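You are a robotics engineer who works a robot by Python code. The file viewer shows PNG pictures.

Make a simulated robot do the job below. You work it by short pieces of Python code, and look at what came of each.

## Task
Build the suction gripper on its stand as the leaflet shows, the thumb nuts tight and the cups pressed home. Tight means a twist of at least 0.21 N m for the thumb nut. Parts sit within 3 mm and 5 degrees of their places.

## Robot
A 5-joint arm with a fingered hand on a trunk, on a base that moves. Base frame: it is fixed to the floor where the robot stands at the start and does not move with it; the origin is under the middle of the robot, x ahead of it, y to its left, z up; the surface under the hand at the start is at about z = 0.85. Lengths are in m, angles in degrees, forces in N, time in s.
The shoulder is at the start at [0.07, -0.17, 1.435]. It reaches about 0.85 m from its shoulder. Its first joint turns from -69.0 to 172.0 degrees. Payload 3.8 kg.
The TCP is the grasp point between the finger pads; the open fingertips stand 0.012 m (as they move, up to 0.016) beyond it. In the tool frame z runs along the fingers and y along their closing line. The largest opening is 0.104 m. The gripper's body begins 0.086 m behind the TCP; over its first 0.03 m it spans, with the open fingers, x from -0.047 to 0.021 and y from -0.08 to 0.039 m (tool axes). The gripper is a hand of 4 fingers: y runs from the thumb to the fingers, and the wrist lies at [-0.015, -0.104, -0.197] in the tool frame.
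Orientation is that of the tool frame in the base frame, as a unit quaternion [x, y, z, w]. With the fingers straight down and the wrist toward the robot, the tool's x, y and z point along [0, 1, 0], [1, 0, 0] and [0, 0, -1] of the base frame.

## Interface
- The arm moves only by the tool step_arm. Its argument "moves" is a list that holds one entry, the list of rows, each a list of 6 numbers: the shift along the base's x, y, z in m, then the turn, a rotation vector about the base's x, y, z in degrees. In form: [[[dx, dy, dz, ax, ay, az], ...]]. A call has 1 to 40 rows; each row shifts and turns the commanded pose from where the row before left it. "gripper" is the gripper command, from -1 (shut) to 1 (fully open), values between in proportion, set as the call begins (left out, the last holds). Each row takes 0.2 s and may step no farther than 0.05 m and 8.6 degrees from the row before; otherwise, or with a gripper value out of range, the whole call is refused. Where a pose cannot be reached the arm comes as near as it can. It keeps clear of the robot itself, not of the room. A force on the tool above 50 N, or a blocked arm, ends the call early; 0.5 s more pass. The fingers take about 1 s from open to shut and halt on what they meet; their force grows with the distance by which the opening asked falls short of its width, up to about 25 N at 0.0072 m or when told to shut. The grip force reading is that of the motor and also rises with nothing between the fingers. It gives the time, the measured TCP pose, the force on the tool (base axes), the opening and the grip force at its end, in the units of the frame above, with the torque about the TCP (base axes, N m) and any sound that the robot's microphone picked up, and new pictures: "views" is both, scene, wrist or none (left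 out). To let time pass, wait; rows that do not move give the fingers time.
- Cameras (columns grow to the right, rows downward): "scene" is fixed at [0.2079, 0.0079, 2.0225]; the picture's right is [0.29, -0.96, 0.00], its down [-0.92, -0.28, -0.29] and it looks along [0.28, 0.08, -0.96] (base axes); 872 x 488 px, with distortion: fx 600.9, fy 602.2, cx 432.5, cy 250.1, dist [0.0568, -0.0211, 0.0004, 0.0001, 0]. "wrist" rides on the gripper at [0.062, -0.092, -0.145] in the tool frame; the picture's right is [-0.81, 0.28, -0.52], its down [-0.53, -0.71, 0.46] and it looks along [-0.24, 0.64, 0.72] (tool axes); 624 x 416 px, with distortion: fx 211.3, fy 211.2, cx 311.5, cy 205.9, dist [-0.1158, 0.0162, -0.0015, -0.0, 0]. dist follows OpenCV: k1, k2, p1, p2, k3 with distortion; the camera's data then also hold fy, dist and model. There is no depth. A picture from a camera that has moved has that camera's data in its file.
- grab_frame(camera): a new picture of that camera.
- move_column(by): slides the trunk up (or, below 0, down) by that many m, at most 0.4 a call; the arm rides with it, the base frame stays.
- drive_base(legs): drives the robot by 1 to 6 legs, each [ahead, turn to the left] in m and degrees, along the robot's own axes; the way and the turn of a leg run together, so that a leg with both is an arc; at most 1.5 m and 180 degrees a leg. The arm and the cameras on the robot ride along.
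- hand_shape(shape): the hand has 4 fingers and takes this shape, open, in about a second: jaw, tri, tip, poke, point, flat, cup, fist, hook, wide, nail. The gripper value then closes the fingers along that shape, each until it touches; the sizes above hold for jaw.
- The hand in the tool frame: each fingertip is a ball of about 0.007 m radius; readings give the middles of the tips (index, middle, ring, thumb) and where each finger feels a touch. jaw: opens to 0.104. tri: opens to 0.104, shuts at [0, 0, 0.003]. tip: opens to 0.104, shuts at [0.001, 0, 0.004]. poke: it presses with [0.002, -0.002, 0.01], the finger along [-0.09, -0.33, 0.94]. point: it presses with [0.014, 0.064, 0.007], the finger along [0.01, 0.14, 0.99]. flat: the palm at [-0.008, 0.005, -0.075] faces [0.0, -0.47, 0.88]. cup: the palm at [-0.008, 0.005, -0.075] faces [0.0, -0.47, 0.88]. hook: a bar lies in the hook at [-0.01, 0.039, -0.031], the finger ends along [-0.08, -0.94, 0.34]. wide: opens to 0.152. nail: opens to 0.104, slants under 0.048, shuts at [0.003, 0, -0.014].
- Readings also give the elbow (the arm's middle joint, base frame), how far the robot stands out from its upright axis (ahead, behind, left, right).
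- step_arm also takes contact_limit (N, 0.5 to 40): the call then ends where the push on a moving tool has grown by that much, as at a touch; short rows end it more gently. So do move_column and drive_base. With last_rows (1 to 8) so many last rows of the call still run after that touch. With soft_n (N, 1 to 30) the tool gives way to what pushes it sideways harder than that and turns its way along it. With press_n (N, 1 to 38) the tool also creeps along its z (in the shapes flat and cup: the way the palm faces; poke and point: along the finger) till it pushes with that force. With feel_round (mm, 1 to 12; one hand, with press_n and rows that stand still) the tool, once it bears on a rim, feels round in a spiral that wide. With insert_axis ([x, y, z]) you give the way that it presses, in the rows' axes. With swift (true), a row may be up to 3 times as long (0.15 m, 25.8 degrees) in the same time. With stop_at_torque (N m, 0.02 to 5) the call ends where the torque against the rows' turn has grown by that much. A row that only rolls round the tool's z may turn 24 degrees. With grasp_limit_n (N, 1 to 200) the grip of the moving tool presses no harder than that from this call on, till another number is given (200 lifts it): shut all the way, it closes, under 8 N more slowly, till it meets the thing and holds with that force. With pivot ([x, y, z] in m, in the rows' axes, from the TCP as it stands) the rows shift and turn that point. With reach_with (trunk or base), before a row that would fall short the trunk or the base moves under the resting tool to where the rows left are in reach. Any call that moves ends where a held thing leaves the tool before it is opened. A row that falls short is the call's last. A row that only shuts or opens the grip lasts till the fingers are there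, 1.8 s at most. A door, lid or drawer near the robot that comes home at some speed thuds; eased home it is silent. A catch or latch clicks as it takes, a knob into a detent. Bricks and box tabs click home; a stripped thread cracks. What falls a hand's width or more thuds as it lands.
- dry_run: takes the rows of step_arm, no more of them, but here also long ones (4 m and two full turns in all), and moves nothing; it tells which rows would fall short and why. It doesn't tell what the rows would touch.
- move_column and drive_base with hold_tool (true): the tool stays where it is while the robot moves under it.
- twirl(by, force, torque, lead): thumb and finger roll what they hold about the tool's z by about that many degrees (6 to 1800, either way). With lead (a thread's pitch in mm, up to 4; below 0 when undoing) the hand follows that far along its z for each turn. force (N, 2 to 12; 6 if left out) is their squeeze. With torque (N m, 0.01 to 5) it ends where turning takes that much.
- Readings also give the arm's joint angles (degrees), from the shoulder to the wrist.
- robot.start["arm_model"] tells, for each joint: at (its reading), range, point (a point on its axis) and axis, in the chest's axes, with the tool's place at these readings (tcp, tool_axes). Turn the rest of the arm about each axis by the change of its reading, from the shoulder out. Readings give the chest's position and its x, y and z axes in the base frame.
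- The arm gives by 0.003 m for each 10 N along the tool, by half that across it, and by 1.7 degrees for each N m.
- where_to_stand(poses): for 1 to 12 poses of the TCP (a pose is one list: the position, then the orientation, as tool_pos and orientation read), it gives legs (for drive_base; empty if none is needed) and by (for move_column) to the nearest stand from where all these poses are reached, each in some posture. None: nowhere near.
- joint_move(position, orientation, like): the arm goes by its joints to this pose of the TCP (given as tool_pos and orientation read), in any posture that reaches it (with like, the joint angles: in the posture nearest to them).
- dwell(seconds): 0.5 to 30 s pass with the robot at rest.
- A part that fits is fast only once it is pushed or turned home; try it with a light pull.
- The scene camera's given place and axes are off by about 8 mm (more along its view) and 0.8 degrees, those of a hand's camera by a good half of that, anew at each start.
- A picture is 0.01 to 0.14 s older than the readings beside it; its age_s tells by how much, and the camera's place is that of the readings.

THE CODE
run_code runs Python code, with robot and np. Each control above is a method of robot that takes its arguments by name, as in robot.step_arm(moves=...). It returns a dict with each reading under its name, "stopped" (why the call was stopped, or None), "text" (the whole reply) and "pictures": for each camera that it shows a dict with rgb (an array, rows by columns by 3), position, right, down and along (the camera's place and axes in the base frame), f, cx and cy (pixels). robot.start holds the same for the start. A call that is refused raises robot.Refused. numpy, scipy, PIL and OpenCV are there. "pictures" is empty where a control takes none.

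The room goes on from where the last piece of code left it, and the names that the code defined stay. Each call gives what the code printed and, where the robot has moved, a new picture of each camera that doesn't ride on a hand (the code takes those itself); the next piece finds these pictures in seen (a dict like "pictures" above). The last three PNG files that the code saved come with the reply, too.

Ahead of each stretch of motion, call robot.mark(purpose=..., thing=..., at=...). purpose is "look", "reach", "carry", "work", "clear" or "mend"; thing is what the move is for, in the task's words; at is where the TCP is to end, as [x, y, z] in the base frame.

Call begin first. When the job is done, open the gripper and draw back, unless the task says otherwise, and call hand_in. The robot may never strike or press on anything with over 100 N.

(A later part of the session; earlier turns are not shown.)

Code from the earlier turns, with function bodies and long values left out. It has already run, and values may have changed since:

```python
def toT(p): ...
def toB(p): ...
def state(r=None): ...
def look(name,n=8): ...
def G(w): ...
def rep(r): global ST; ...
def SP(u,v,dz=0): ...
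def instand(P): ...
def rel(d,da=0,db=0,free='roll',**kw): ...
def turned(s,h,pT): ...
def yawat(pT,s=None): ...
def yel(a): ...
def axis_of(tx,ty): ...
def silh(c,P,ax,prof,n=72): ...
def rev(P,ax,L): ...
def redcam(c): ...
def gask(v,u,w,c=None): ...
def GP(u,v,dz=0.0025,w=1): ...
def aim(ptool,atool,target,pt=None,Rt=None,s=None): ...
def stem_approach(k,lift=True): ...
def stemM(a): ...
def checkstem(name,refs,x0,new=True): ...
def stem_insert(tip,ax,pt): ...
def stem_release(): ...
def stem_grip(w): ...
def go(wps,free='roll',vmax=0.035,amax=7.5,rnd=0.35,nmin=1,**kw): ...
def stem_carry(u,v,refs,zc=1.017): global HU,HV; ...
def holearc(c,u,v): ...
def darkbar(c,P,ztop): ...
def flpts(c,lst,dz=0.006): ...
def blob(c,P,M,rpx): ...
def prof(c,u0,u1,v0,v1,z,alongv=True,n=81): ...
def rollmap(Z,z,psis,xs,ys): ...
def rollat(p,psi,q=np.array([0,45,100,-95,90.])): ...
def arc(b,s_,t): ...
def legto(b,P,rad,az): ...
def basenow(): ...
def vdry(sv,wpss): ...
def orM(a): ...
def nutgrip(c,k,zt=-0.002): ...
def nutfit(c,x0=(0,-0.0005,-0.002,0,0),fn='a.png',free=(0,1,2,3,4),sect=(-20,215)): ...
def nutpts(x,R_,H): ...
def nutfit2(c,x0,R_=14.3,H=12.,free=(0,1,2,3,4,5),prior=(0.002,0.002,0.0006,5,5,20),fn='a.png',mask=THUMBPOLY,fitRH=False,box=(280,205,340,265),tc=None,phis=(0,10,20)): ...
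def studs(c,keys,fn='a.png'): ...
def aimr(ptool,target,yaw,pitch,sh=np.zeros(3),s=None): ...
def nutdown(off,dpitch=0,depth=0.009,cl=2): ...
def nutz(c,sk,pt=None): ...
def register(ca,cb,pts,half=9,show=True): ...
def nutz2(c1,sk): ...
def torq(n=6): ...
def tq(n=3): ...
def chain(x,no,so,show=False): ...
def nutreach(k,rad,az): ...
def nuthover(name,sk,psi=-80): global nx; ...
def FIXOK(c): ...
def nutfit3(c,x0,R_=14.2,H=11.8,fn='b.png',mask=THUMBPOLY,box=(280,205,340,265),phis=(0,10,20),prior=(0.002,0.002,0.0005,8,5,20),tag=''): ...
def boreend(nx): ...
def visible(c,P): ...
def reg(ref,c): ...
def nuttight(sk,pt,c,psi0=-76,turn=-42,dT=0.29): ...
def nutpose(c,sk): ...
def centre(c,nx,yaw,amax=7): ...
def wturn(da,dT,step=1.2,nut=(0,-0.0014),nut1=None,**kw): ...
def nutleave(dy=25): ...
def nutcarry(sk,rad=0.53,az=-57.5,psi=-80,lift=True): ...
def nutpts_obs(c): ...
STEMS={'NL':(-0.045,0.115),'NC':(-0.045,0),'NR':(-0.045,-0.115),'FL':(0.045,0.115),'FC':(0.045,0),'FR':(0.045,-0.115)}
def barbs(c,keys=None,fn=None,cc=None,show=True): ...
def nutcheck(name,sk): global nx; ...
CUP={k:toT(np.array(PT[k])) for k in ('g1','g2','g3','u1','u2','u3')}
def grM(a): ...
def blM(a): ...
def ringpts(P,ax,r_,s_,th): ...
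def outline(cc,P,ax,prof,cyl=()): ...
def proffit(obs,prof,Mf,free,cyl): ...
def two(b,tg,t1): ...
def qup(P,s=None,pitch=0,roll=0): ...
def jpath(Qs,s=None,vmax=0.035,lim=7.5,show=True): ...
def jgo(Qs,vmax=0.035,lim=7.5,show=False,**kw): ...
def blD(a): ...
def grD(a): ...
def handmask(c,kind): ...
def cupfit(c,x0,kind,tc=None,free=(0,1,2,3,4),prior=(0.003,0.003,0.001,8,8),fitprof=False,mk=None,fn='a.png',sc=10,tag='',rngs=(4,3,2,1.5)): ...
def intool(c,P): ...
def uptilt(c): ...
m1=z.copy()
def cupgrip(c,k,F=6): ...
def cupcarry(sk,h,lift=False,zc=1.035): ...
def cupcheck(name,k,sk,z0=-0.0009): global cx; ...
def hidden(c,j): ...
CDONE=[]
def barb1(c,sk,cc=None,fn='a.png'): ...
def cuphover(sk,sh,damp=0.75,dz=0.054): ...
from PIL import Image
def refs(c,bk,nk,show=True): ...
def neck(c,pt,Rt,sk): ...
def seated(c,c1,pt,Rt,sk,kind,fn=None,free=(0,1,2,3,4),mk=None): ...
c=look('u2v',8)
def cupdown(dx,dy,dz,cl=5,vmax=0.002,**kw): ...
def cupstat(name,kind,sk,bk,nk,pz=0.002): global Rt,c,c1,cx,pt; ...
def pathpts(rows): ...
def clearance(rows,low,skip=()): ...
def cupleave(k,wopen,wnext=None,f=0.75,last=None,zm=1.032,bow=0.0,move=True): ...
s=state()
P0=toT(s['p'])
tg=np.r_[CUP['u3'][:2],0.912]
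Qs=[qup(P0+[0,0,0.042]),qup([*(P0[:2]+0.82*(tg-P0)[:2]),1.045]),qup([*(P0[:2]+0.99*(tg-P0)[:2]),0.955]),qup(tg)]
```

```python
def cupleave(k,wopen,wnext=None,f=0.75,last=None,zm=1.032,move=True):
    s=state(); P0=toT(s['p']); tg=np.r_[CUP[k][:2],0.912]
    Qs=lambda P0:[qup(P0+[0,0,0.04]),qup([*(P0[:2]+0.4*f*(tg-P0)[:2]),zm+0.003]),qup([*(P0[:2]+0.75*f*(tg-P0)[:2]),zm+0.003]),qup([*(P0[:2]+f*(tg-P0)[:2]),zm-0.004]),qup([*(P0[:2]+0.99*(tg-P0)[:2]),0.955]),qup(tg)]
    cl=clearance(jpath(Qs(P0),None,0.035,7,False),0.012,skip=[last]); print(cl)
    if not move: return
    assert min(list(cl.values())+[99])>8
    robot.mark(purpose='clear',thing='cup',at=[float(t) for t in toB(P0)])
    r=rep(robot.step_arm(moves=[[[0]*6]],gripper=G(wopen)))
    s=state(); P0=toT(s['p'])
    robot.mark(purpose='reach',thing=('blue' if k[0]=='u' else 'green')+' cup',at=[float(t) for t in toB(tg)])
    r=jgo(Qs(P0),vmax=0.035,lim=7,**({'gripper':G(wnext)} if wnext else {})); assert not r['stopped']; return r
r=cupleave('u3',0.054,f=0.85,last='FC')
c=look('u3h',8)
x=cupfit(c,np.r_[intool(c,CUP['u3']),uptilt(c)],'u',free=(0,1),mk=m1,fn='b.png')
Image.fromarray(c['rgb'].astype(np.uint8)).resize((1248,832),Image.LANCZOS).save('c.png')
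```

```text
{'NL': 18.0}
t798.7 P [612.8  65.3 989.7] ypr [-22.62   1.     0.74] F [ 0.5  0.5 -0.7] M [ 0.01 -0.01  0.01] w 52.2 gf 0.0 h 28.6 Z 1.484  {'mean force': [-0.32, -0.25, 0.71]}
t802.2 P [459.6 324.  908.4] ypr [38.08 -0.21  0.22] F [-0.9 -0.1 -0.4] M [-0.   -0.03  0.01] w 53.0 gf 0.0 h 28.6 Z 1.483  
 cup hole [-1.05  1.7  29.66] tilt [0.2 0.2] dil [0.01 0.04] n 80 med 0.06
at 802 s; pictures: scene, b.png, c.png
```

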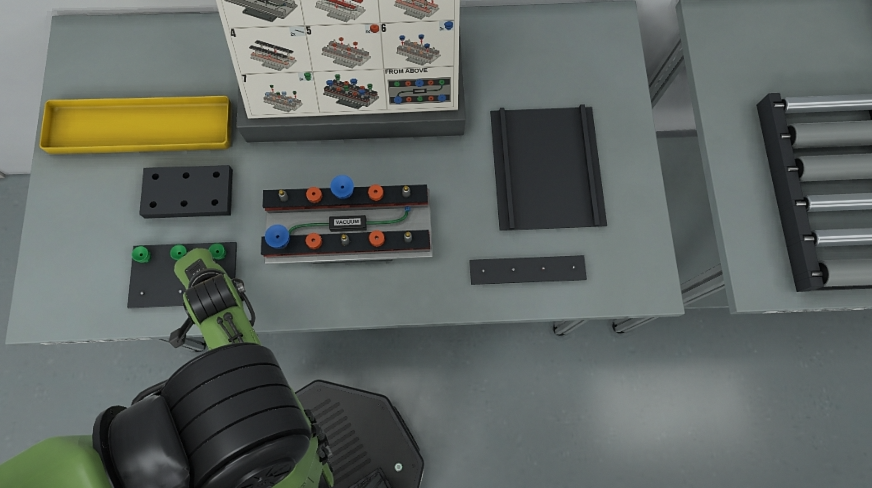

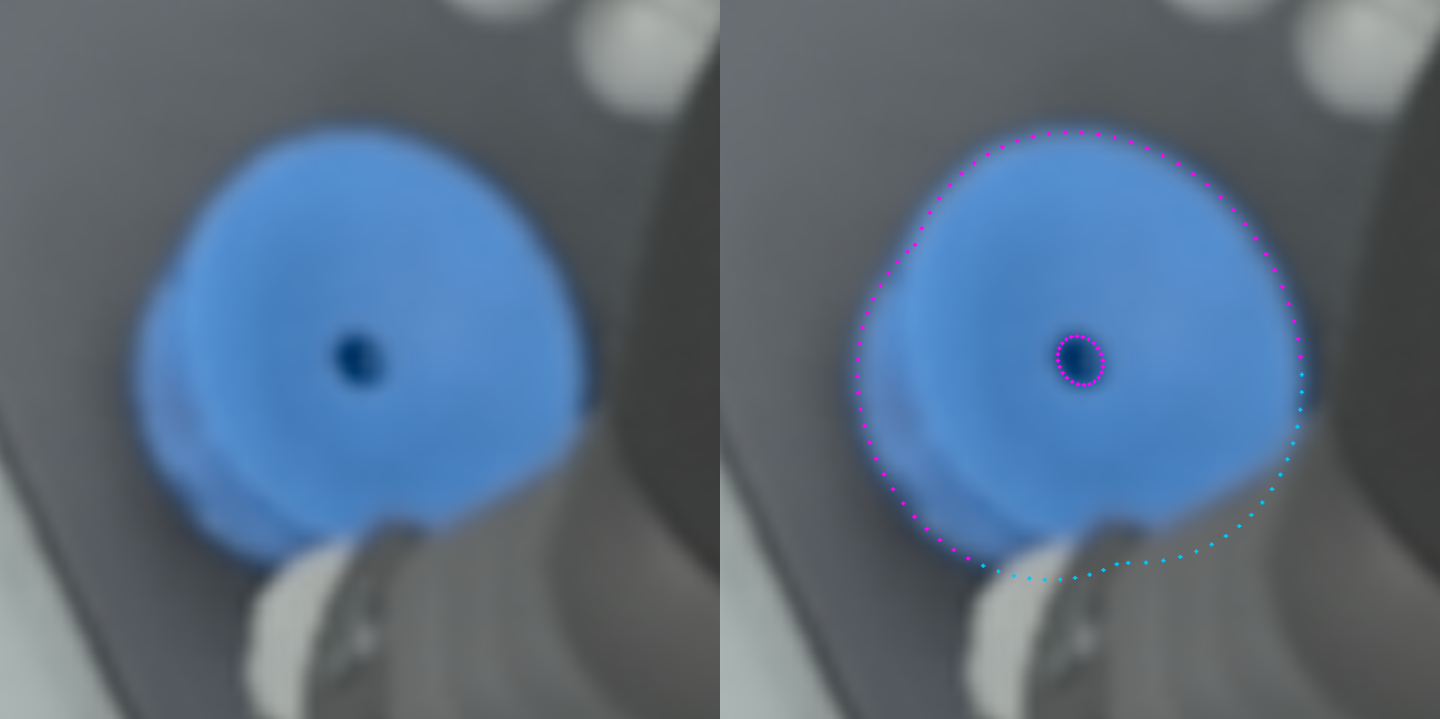

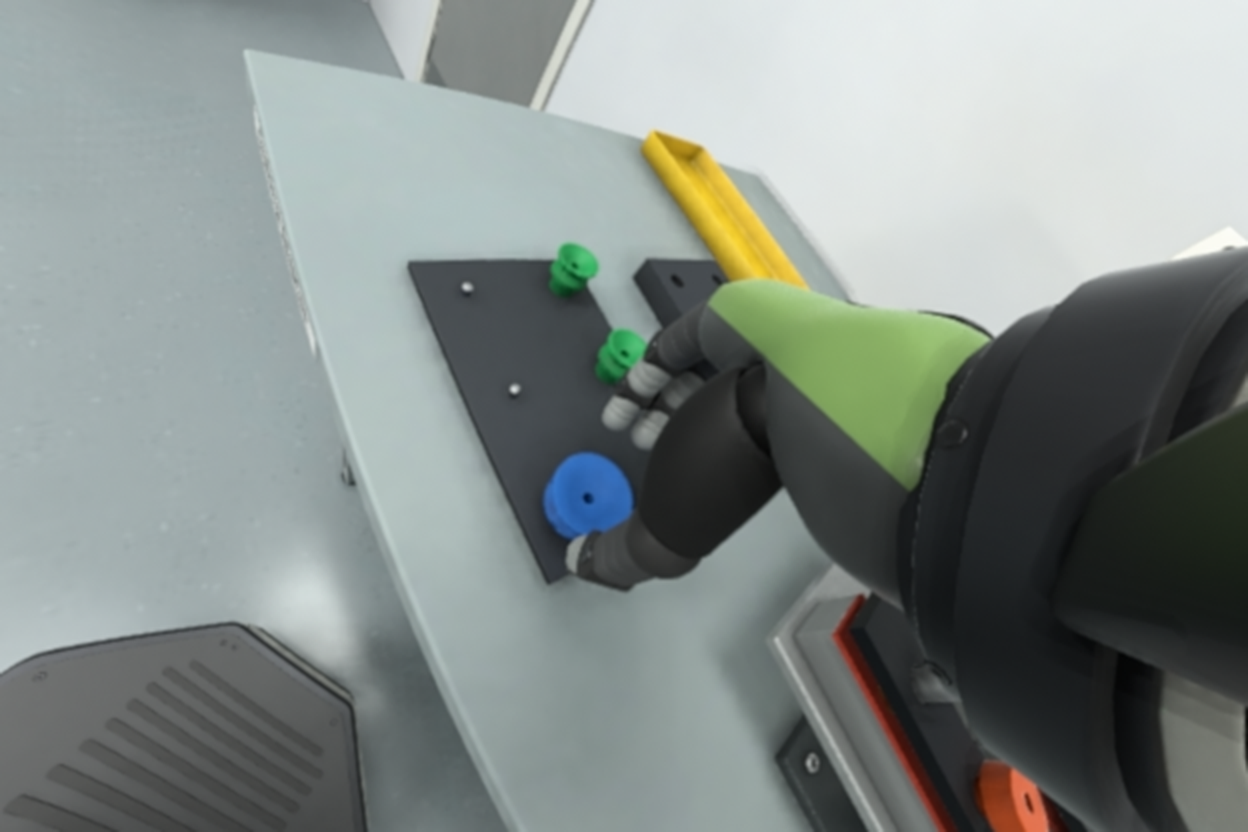

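```python
def cupcarry(sk,h,zc=1.037,f0=0.12,z0=0.985,f1=0.3,P0=None,move=True):
    s=state(); P0=toT(s['p']) if P0 is None else P0; tg=np.r_[SP(*STEMS[sk])[:2],zc]; pre=turned(s,h,tg) if h is not None else tg; d=pre-P0
    Qs=[qup([*(P0[:2]+f0*d[:2]),z0]),qup([*(P0[:2]+f1*d[:2]),zc+0.008]),qup([*(P0[:2]+(0.5+0.5*f1)*d[:2]),zc+0.005]),qup(pre)]
    rows=jpath(Qs,None,0.03,6,False); cl=clearance(rows,0.022); print(cl, pre.round(3),np.round(Qs,0).tolist())
    if not move: return
    assert min(list(cl.values())+[99])>8
    r=jgo(Qs,vmax=0.03,lim=6); assert not r['stopped'] and r['gripper_width']>0.012
    if h is not None: r=rep(robot.drive_base(legs=[[0,h-state()['h']]])); assert not r['stopped']
    return r
cupcarry('NR',14,f0=0.06,f1=0.22,move=False)
r=cupgrip(c,'u3')
c=look('u3g',8); cx=cupfit(c,np.r_[0,0.0005,-0.001,0,0],'u',prior=(0.003,0.003,0.0006,8,8),fn='b.png')
assert 0.026<r['gripper_width']<0.036 and np.abs(cx[3:5]).max()<6
robot.mark(purpose='carry',thing='blue cup',at=[float(t) for t in toB(SP(*STEMS['NR'],0.057))])
r=rel([0,0,22],free='yaw',vmax=0.011); 
r=cupcarry('NR',14,f0=0.06,f1=0.22)
c=look('u3c',8); cx=cupfit(c,cx,'u',prior=(0.003,0.003,0.0006,8,8),fn='b.png')
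Image.fromarray(c['rgb'].astype(np.uint8)).resize((1248,832),Image.LANCZOS).save('c.png')
```

```text
{'NL': 12.4, 'NC': 31.1, 'FC': 12.7} [0.57  0.075 1.037] [[-14.0, -8.0, 116.0, -66.0, -12.0], [-12.0, -1.0, 128.0, -79.0, -1.0], [-15.0, 19.0, 127.0, -79.0, 32.0], [-14.0, 34.0, 121.0, -85.0, 65.0]]
 cup hole [-1.05  1.7  29.66] tilt [0.2 0.2] dil [0.01 0.04] n 80 med 0.06 
to go [  1.4  -0.4 -31.1]
t803.8 P [460.6 323.  877.8] ypr [37.08 -0.08  0.24] F [-0.5 -0.2 -0.2] M [-0.01  0.    0.02] w 53.0 gf 0.0 h 28.6 Z 1.483  
t805.1 P [460.2 323.  877.4] ypr [37.08 -0.09  0.24] F [ 1.  -0.4  0.2] M [-0.01 -0.01  0.01] w 33.3 gf 4.5 h 28.6 Z 1.483  {'mean force': [0.37, 0.5, 0.26], 'touch': [[6.8, 17.7, 3.6], [-6.2, 18.5, 3.9], None, [-0.3, -19.8, 2.0]]}
[[0.0092, 0.0229, 0.0037], [-0.0076, 0.0231, 0.0036], [-0.0251, -0.0076, -0.0585], [0.0004, -0.0259, 0.0029]]
 cup hole [ 0.62 -0.75 -0.95] tilt [-3.5  3. ] dil [0.02 0.12] n 56 med 0.06 
t806.5 P [461.5 322.8 899.1] ypr [37.34  0.07  0.17] F [-0.3  0.3  0.5] M [ 0.    0.   -0.01] w 34.0 gf 4.6 h 28.6 Z 1.483  {'touch': [[6.8, 16.6, 3.3], [-5.6, 17.0, 3.8], None, [-0.8, -19.4, 1.9]]}
{'NL': 12.5, 'NC': 31.1, 'FC': 12.7} [0.57  0.074 1.037] [[-14.0, -7.0, 116.0, -66.0, -12.0], [-12.0, -0.0, 128.0, -79.0, -1.0], [-15.0, 19.0, 127.0, -79.0, 32.0], [-15.0, 34.0, 121.0, -85.0, 65.0]]
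t810.2 P [ 569.8   74.7 1037.1] ypr [-21.14   0.17  -0.12] F [ 0.5 -0.8  0.2] M [0.   0.   0.01] w 33.5 gf 4.2 h 28.6 Z 1.484  {'touch': [[7.1, 17.8, 2.7], [-5.3, 17.1, 4.7], None, [-0.6, -19.6, 1.5]]}
t811.6 P [ 519.9  -49.9 1038.3] ypr [-35.74   0.11  -0.11] F [-0.3 -0.3 -0.1] M [-0.01  0.   -0.01] w 33.6 gf 4.6 h 14.0 Z 1.484  {'touch': [[6.9, 18.7, 3.0], [-7.1, 16.6, 3.4], None, [-1.2, -19.9, 2.4]]}
 cup hole [-0.32 -0.22 -0.15] tilt [-2.8  4.3] dil [-0.17  0.14] n 53 med 0.08
at 812 s; pictures: scene, b.png, c.png
```

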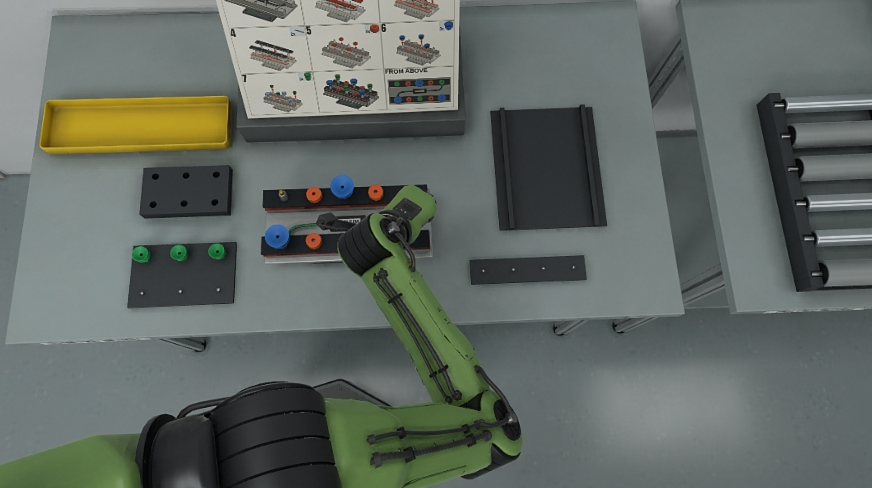

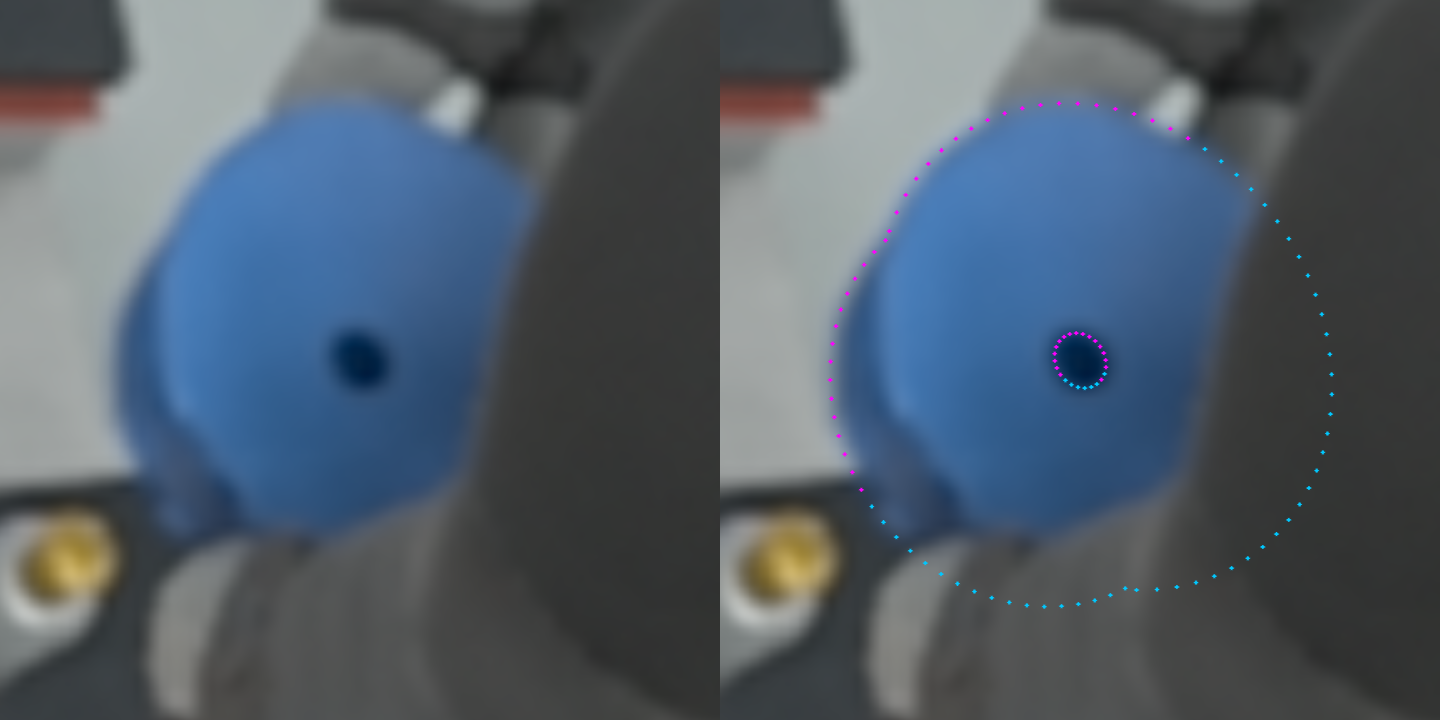

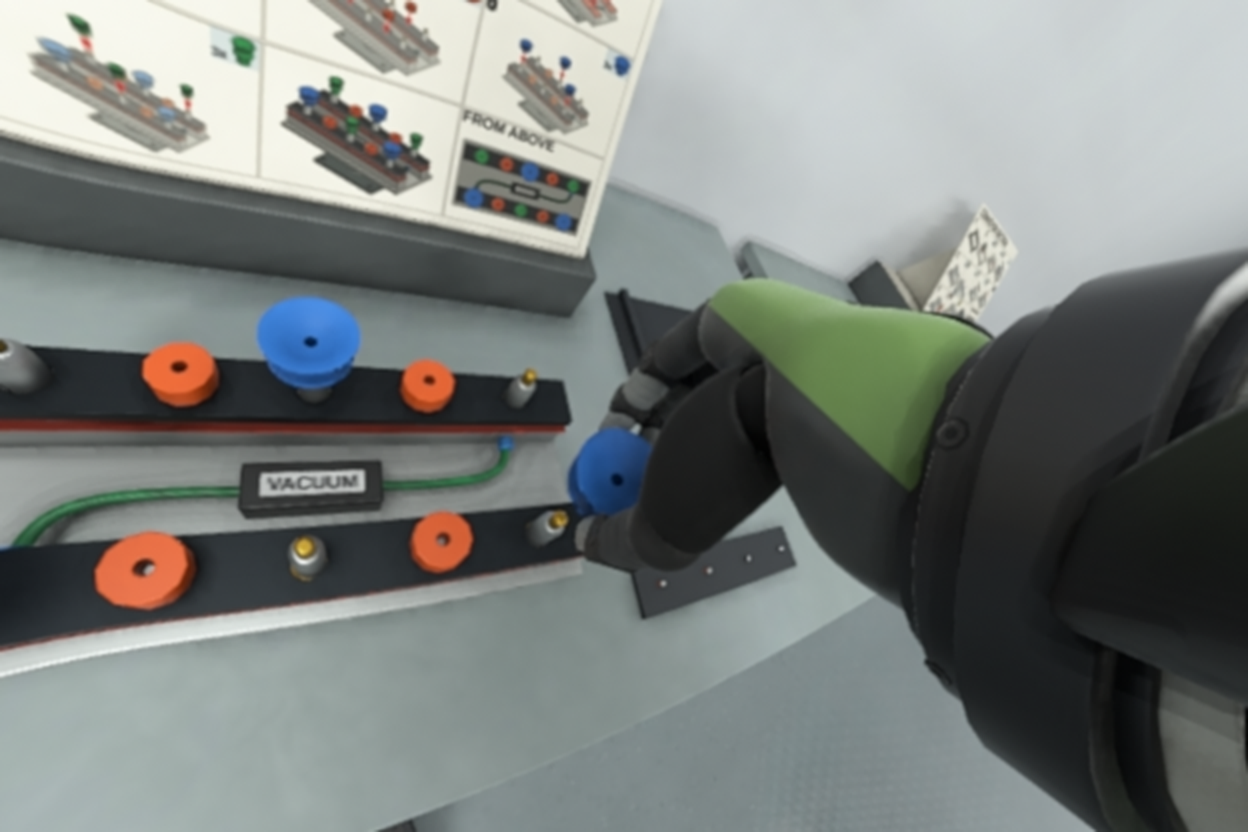

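```python
c1,pt,Rt=refs(c,['NC','FR'],['FL','FR','NL','NR']); neck(c,pt,Rt,'NR')
oNR=barb1(c,'NR',cc=c1,fn=None); oNC=barb1(c,'NC',cc=c1,fn=None); oFR=barb1(c,'FR',cc=c1,fn=None)
x=seated(c,c1,pt,Rt,'FC','u',fn='a.png')
print(cx)
```

```text
barb NC [-0.05  0.71  0.  ]
barb FR [-0.2   0.02  0.  ]
nut FL [-0.18  0.08  0.  ] 0.05
nut FR [-0.3  -0.08  0.  ] 0.03
nut NL [-0.58  0.13  0.  ] 0.09
nut NR [-0.67 -0.01  0.  ] 0.08
locate: shift [ 0.49 -0.11 -0.32] rot [ 0.01 -0.01  0.02] res px [ 0.82  0.35  0.1   0.07 -0.1   0.08 -0.07 -0.01 -0.04 -0.26 -0.06 -0.25]
neck end [ 1.15 -2.56 35.84] hole [  0.39  -0.78 106.45] lean [ 2.  -4.7] | by read pose: neck [ 0.66 -2.46 36.16]
barb NR [ 0.37 -1.19  0.  ]
barb NC [0.34 0.6  0.  ]
barb FR [0.07 0.13 0.  ]
 cup hole [146.63   6.3   46.2 ] tilt [0.3 0.6] dil [0.05 0.07] n 109 med 0.09 
FC seated hole [ 0.66  0.5  60.46] lean [ 0.8 -0. ]
[-0.0003 -0.0002 -0.0002 -2.8377  4.2761]
at 812 s; pictures: a.png
```

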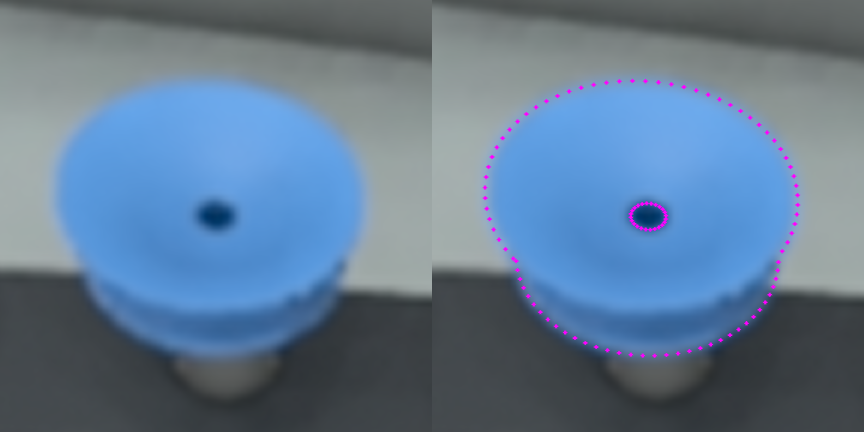

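```python
TB={'u':np.array([-2.5,2.2]),'g':np.array([0.,0.])}
def cuphover(sk,o,tilt,dz=0.054,sh=(0,0,-0.0005)):
    ax=axis_of(*tilt); be=cx[:3]+ax*0.0215; s=state()
    w=aim(be,ax,SP(STEMS[sk][0]+o[0],STEMS[sk][1]+o[1],dz),s['p']+toB(np.array(sh))); print(np.round(w,4))
    r=go([w],free='yaw',vmax=0.012,contact_limit=3); assert not r['stopped']; return r
def neck2(sk,kind):
    ax=axis_of(*(cx[3:5]-TB[kind])); be=cx[:3]+ax*0.0215
    o=(instand(pt+Rt@be)-[*STEMS[sk],0.0492])*1e3; print('corrected neck',o.round(2),'lean',np.degrees(toT(Rt@ax)[:2]).round(1)); return o
r=cuphover('NR',(0.0002,-0.0002),(-0.3,1.6),dz=0.053)
cupstat('u3v','u','NR',['FR'],['FL','FR','NL','NR'],pz=0.0006); o=neck2('NR','u')
```

```text
[ 0.52   -0.0497  1.0066  0.2999  1.6   ]
t813.5 P [ 520.2  -49.6 1006.6] ypr [-34.67   0.26   1.62] F [-0.6  0.3  0.5] M [ 0.02 -0.01  0.01] w 33.6 gf 4.0 h 14.0 Z 1.484  {'touch': [[6.1, 17.8, 3.0], [-7.6, 17.4, 4.2], None, [-1.2, -20.8, 1.5]]}
 cup hole [-0.56  0.27  0.48] tilt [-2.9  4.2] dil [-0.08  0.16] n 53 med 0.10 
barb FR [0.38 0.82 0.  ]
nut FL [0.25 0.68 0.  ] 0.06
nut FR [0.13 0.68 0.  ] 0.03
nut NL [-0.07  0.62  0.  ] 0.05
nut NR [0.03 0.72 0.  ] 0.1
locate: shift [-0.12 -0.66  0.03] rot [-0.    0.03 -0.03] res px [ 0.14  0.19 -0.09  0.18 -0.02  0.01 -0.03 -0.16  0.06 -0.09]
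neck end [ 0.77 -2.88  3.93] hole [ 0.52 -1.5  74.58] lean [ 0.6 -3.7] | by read pose: neck [ 0.9  -2.22  3.9 ]
corrected neck [ 0.62 -1.64  3.88] lean [ 0.3 -0.4]
at 814 s; pictures: scene, b.png
```

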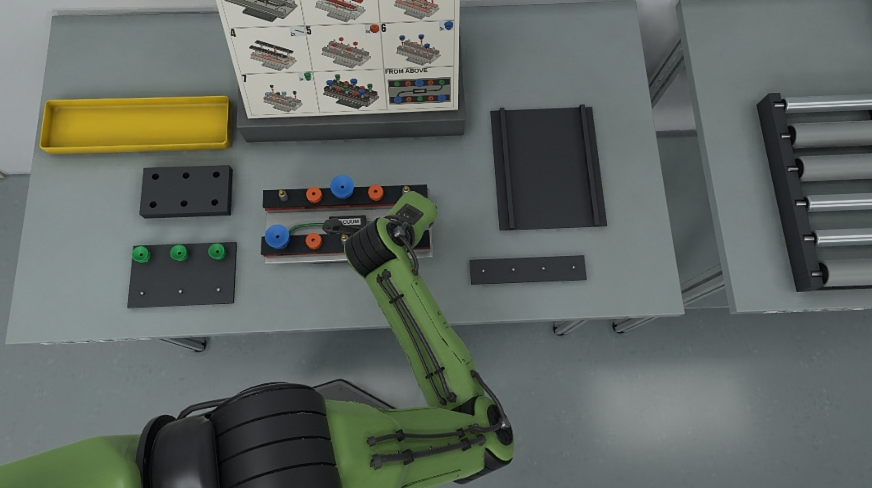

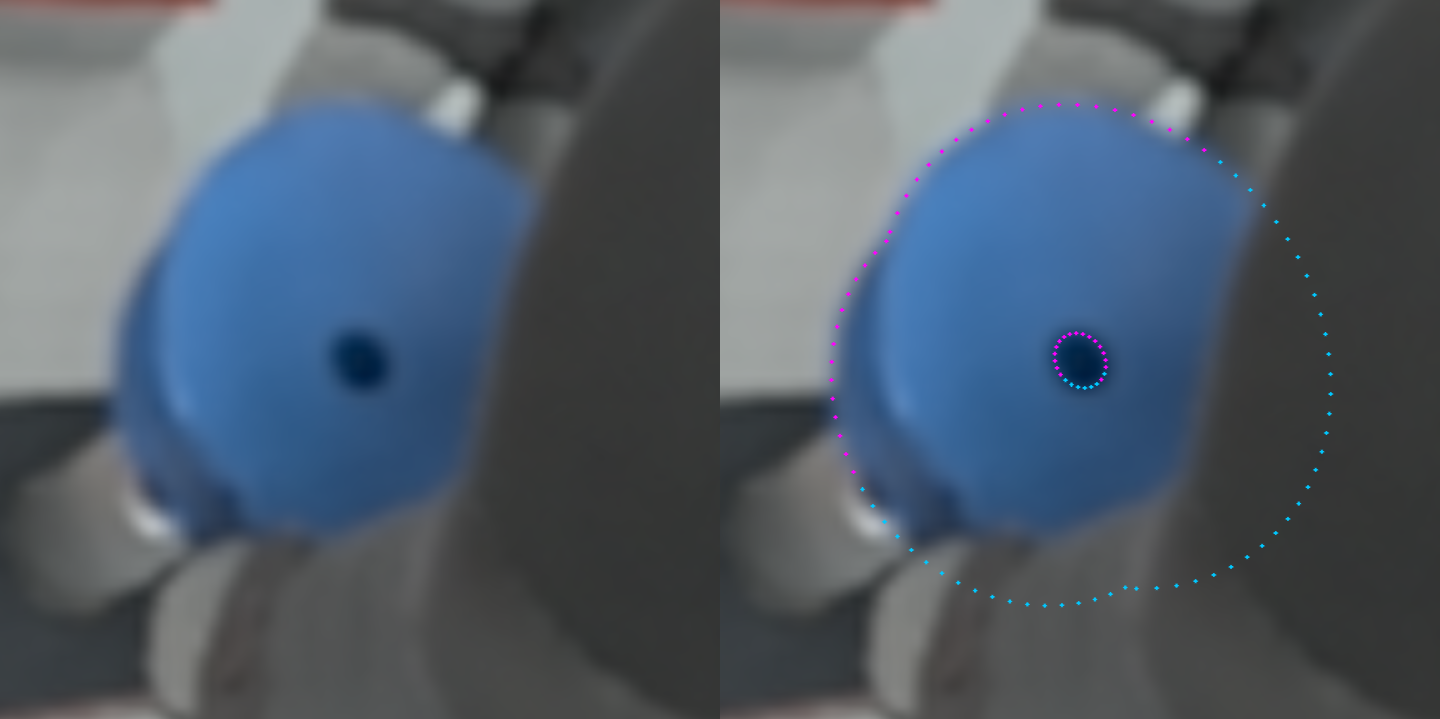

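```python
r=cupdown(-0.2,0.9,-9.0)
cupstat('u3d','u','NR',['FR'],['FL','FR','NL','NR']); o=neck2('NR','u')
if not r['stopped'] and o[2]<-2.2 and np.hypot(o[0],o[1])<1.6:
    robot.mark(purpose='work',thing='blue cup',at=[float(t) for t in toB(SP(*STEMS['NR'],0.057))])
    r=cupdown(0,0,-11.3,cl=13,vmax=0.0013,gripper=-1,grasp_limit_n=10)
    cupstat('u3e','u','NR',['FR'],['FL','FR','NL','NR'])
```

```text
t815.4 P [519.8 -49.5 997.9] ypr [-32.66   0.11   1.58] F [ 0.2  0.6 -0.5] M [ 0.02  0.02 -0.03] w 28.0 gf 4.5 h 14.0 Z 1.484  {'touch': [[8.4, 18.2, 3.4], [-6.7, 16.8, 3.7], None, [1.0, -20.1, 1.8]]}
 cup hole [ 0.6  -0.18 -0.88] tilt [-3.7  0.9] dil [0.01 0.16] n 60 med 0.07 
barb FR [ 0.3  -0.39  0.  ]
nut FL [-0.08 -0.14  0.  ] 0.06
nut FR [-0.15 -0.29  0.  ] 0.03
nut NL [-0.47 -0.04  0.  ] 0.05
nut NR [-0.43 -0.3   0.  ] 0.05
locate: shift [ 0.47  0.2  -0.46] rot [ 0.02  0.   -0.01] res px [ 0.11  0.3  -0.22  0.08  0.   -0.01  0.03 -0.1   0.01 -0.07]
neck end [-0.05 -0.16 -4.02] hole [ 0.86  0.85 66.64] lean [-2.5 -2.7] | by read pose: neck [-0.52 -0.37 -3.56]
corrected neck [-0.25  1.08 -4.03] lean [-3.   0.6]
t817.9 P [520.3 -49.7 990.3] ypr [-30.97   0.3    1.43] F [ 0.1 -3.9  9.8] M [ 0.02  0.02 -0.03] w 25.8 gf 10.1 h 14.0 Z 1.484  {'touch': [[8.2, 16.9, 4.1], [-9.6, 16.1, 3.1], None, [0.2, -19.1, 1.4]], 'heard': 'snap'}
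 cup hole [-0.85  0.63 -2.36] tilt [-1.8  4.3] dil [-0.02  0.07] n 57 med 0.10 
barb FR [-0.03  0.35  0.  ]
nut FL [ 0.31 -0.32  0.  ] 0.05
nut FR [ 0.43 -0.38  0.  ] 0.05
nut NL [ 0.06 -0.28  0.  ] 0.04
nut NR [ 0.18 -0.54  0.  ] 0.04
locate: shift [-0.13  0.4  -0.18] rot [-0.02 -0.01 -0.02] res px [ 0.64 -0.09 -0.13  0.06  0.01  0.14  0.05 -0.1  -0.12  0.03]
neck end [  1.32  -1.86 -10.01] hole [ 0.69 -0.82 60.65] lean [ 1.6 -2.8] | by read pose: neck [ 1.45 -2.26 -9.83]
at 818 s; pictures: scene, b.png
```

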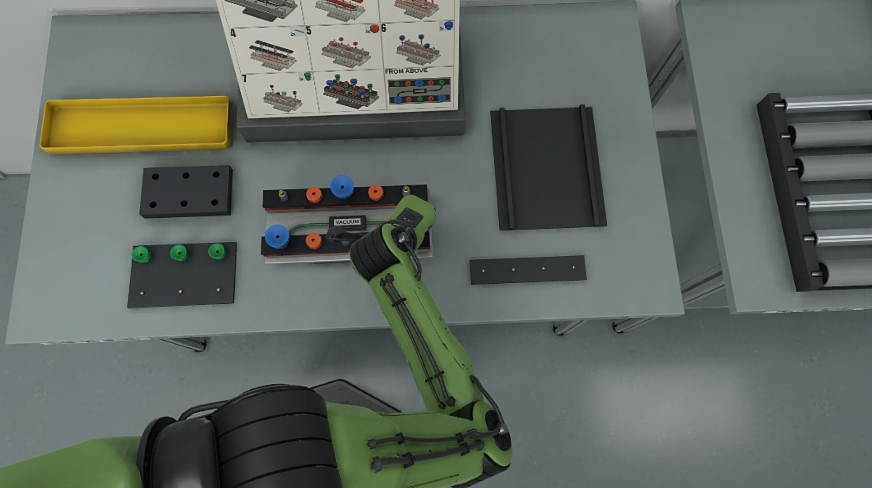

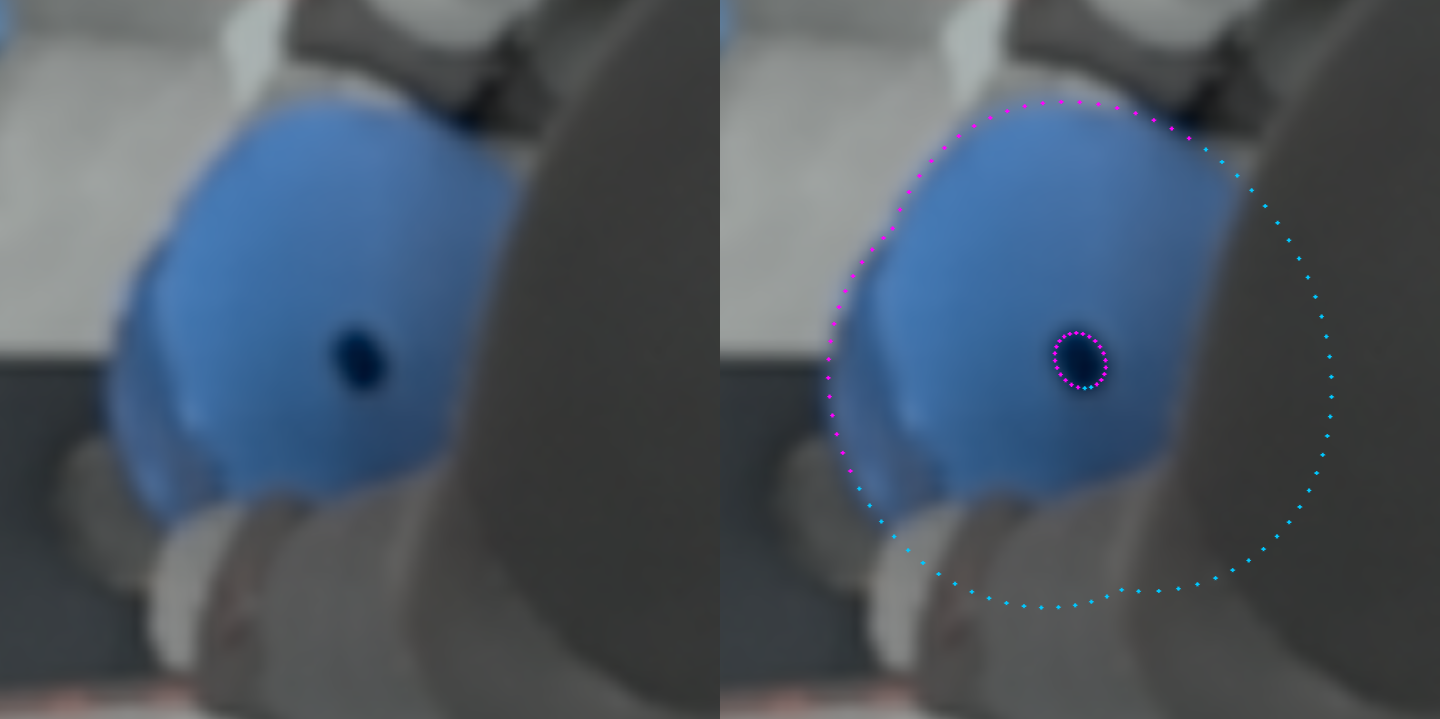

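```python
CDONE.append('NR')
s=state(); P0=toT(s['p'])
robot.mark(purpose='clear',thing='blue cup',at=[float(t) for t in toB(P0+[0,0,0.045])])
r=rep(robot.step_arm(moves=[[[0]*6]],gripper=G(0.054)))
r=go([[P0[0],P0[1],1.035,0,0]],free='yaw',vmax=0.02); assert not r['stopped']
tg=np.r_[CUP['g1'][:2],0.912]
robot.mark(purpose='reach',thing='green cup',at=[float(t) for t in toB(tg)])
r=rep(robot.drive_base(legs=[[0,41-state()['h']]])); assert not r['stopped']
cA=look('g1a',8)
s=state(); P0=toT(s['p']); d=tg-P0
Qs=[qup([*(P0[:2]+0.3*d[:2]),1.035]),qup([*(P0[:2]+0.65*d[:2]),1.0]),qup([*(P0[:2]+0.98*d[:2]),0.945]),qup(tg)]
rows=jpath(Qs,None,0.035,7,False); cl=clearance(rows,0.012); print(cl,np.round(Qs,0)); assert min(list(cl.values())+[99])>8
r=jgo(Qs,vmax=0.035,lim=7,gripper=G(0.042)); assert not r['stopped']
c=look('g1h',8)
x=cupfit(c,np.r_[intool(c,CUP['g1']),uptilt(c)],'g',free=(0,1),mk=m1,fn='b.png')
Image.fromarray(cA['rgb'].astype(np.uint8)).resize((1248,832),Image.LANCZOS).save('a.png')
Image.fromarray(c['rgb'].astype(np.uint8)).resize((1248,832),Image.LANCZOS).save('c.png')
```

```text
t820.1 P [520.7 -50.4 990.4] ypr [-31.03   0.28   1.41] F [ 0.8 -0.1  0.1] M [-0.03 -0.04 -0.02] w 53.1 gf 0.0 h 14.0 Z 1.484  {'mean force': [-0.11, -1.0, 1.18]}
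t821.5 P [ 520.3  -48.4 1030.8] ypr [-34.2    0.18   0.08] F [ 0.4  0.9 -0.9] M [ 0.03 -0.   -0.01] w 53.4 gf 0.1 h 14.0 Z 1.483  
t823.4 P [ 586.5  189.  1032.3] ypr [-7.15  0.06  0.17] F [-0.2 -0.2  0.2] M [ 0.04 -0.01 -0.01] w 53.4 gf 0.0 h 41.1 Z 1.485  
{'NL': 18.9, 'FL': 36.9} [[ -9.  22. 119. -79.  37.]
 [ -2.   7. 108. -70.  11.]
 [  6.  -3.  88. -57.  -6.]
 [  7.  -4.  80. -50.  -6.]]
t826.2 P [533.8 467.3 911.4] ypr [46.3   0.19  0.14] F [ 0.  -0.2  0.4] M [0.03 0.01 0.  ] w 42.1 gf 0.1 h 41.0 Z 1.484  
 cup hole [-0.85  0.24 33.21] tilt [-0.1  0.1] dil [0.   0.05] n 86 med 0.07
at 826 s; pictures: scene, b.png, a.png, c.png
```

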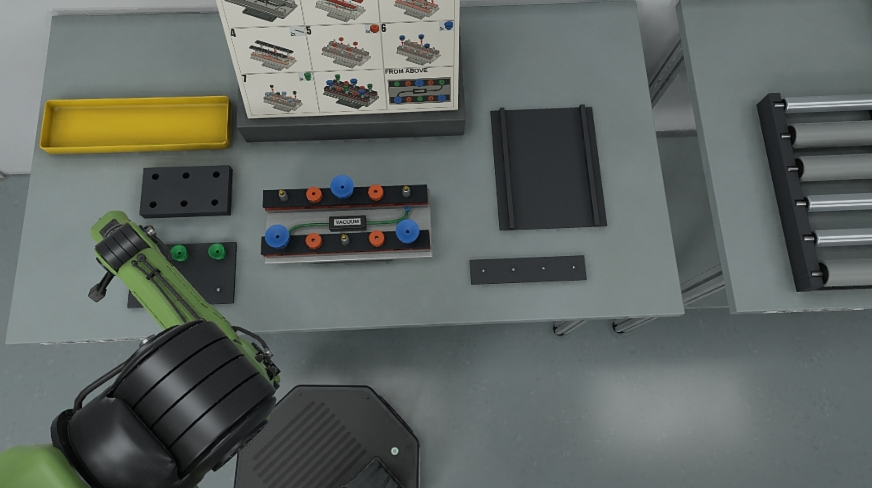

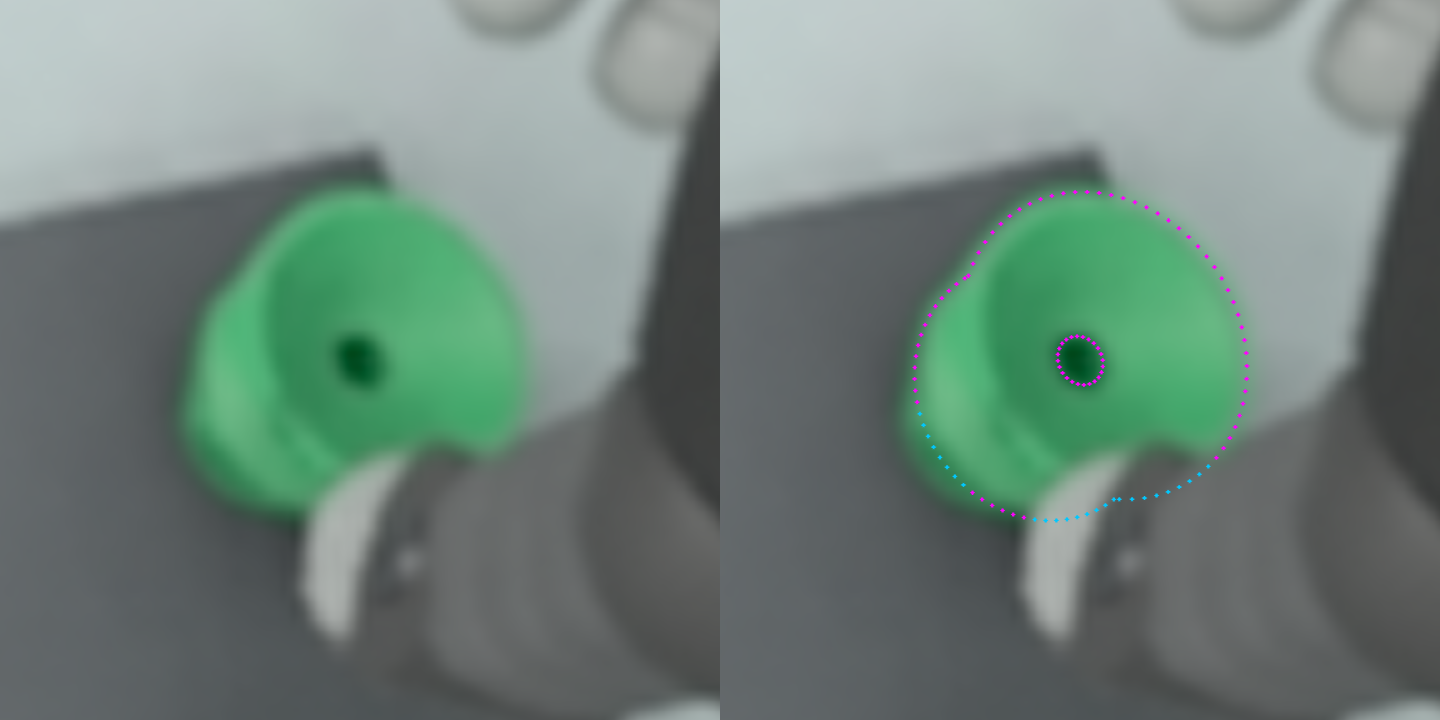

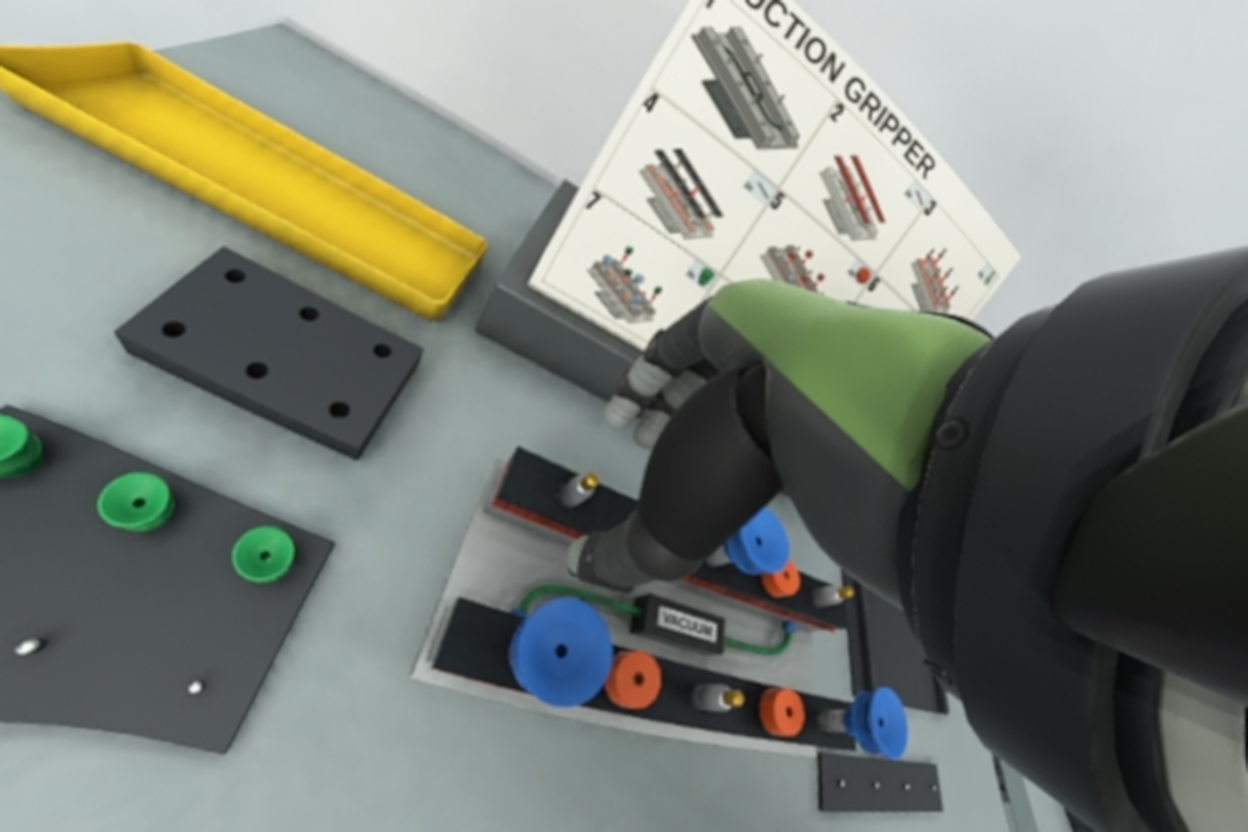

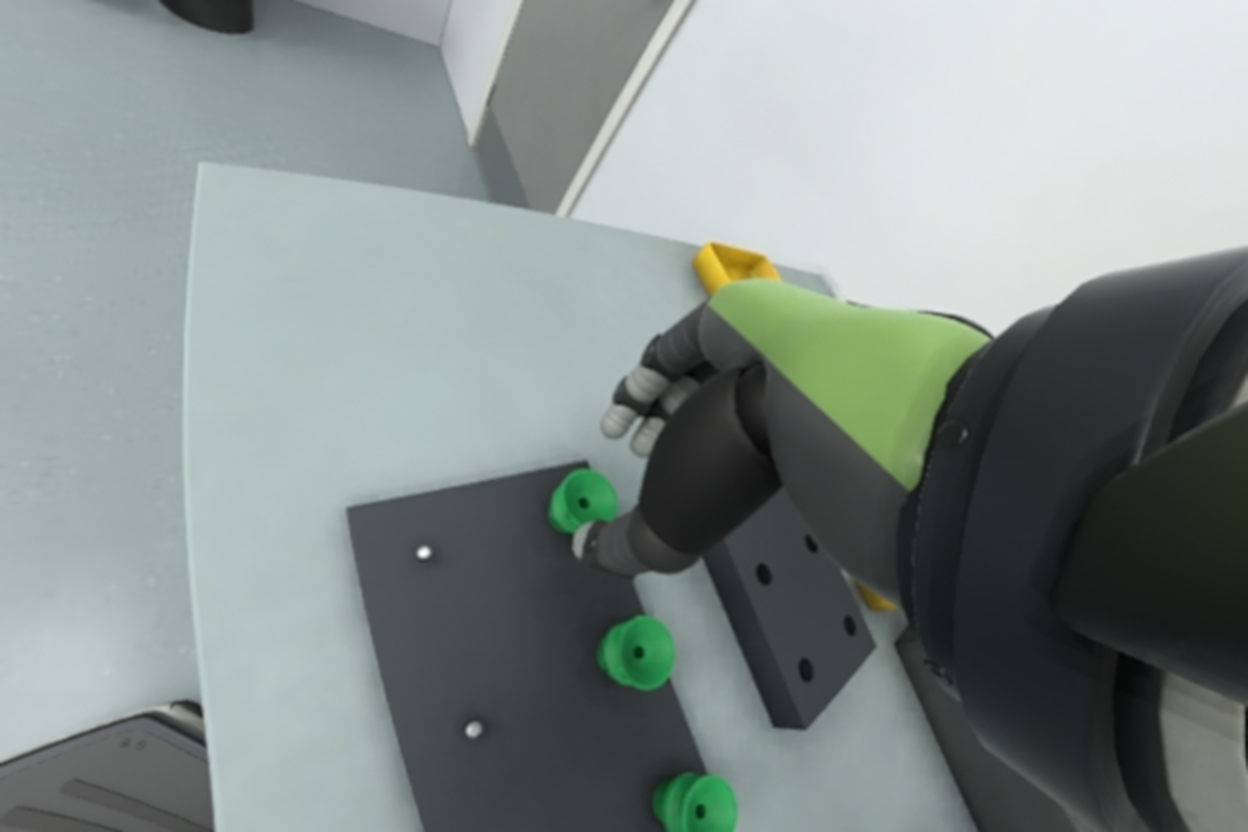

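```python
cH=c
c1,pt,Rt=refs(cA,['FR','NC'],['NL','NR'])
for sk in ['NL','NR']:
    try: x=seated(cA,c1,pt,Rt,sk,'u',fn=None)
    except Exception as e: print(sk,e)
oFL=barb1(cA,'FL',cc=c1,fn=None)
r=cupgrip(cH,'g1')
c=look('g1g',8); cx=cupfit(c,np.r_[0,0.0005,-0.001,0,0],'g',prior=(0.003,0.003,0.0004,8,8),fn='b.png')
```

```text
barb FR [ 0.06 -1.7   0.  ]
barb NC [-0.33 -1.27  0.  ]
nut NL [-0.34 -0.97  0.  ] 0.03
nut NR [-0.48 -1.61  0.  ] 0.06
locate: shift [ 0.43  0.41 -0.83] rot [ 0.02 -0.01  0.01] res px [ 0.04  0.03  0.    0.03  0.    0.02 -0.06 -0.1 ]
 cup hole [-17.02 -63.93  38.24] tilt [-1.1 -1.4] dil [-0.05  0.04] n 104 med 0.10 
NL seated hole [-0.07 -0.16 61.48] lean [-1.6 -0.8]
 cup hole [-246.98  -36.62   38.65] tilt [-0.6  1.4] dil [ 0.02 -0.34] n 91 med 0.13 
NR seated hole [ 0.35 -1.74 60.64] lean [ 1.2 -0.6]
barb FL [ 1.26 -1.09  0.  ]
 cup hole [-0.85  0.24 33.21] tilt [-0.1  0.1] dil [0.   0.05] n 86 med 0.07 
to go [  0.2  -0.9 -34.6]
t828.2 P [535.6 466.5 876.7] ypr [46.12 -0.04  0.08] F [ 0.1  0.1 -0.9] M [-0.02  0.01  0.01] w 42.1 gf 0.0 h 41.0 Z 1.483  
t829.5 P [535.5 466.4 876.6] ypr [46.12 -0.04  0.08] F [-0.5  0.1  0.1] M [ 0.07 -0.05 -0.02] w 21.8 gf 4.8 h 41.0 Z 1.483  {'mean force': [0.2, -0.07, 0.14], 'touch': [[5.8, 12.9, 3.5], [-6.5, 12.5, 2.8], None, [0.3, -12.9, 2.7]]}
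[[0.0088, 0.0178, 0.0038], [-0.0088, 0.018, 0.0042], [-0.0245, -0.0072, -0.0578], [-0.0004, -0.0192, 0.0037]]
 cup hole [-0.23  0.55 -1.22] tilt [2.4 3. ] dil [0.09 0.23] n 57 med 0.09
at 829 s; pictures: scene, b.png
```

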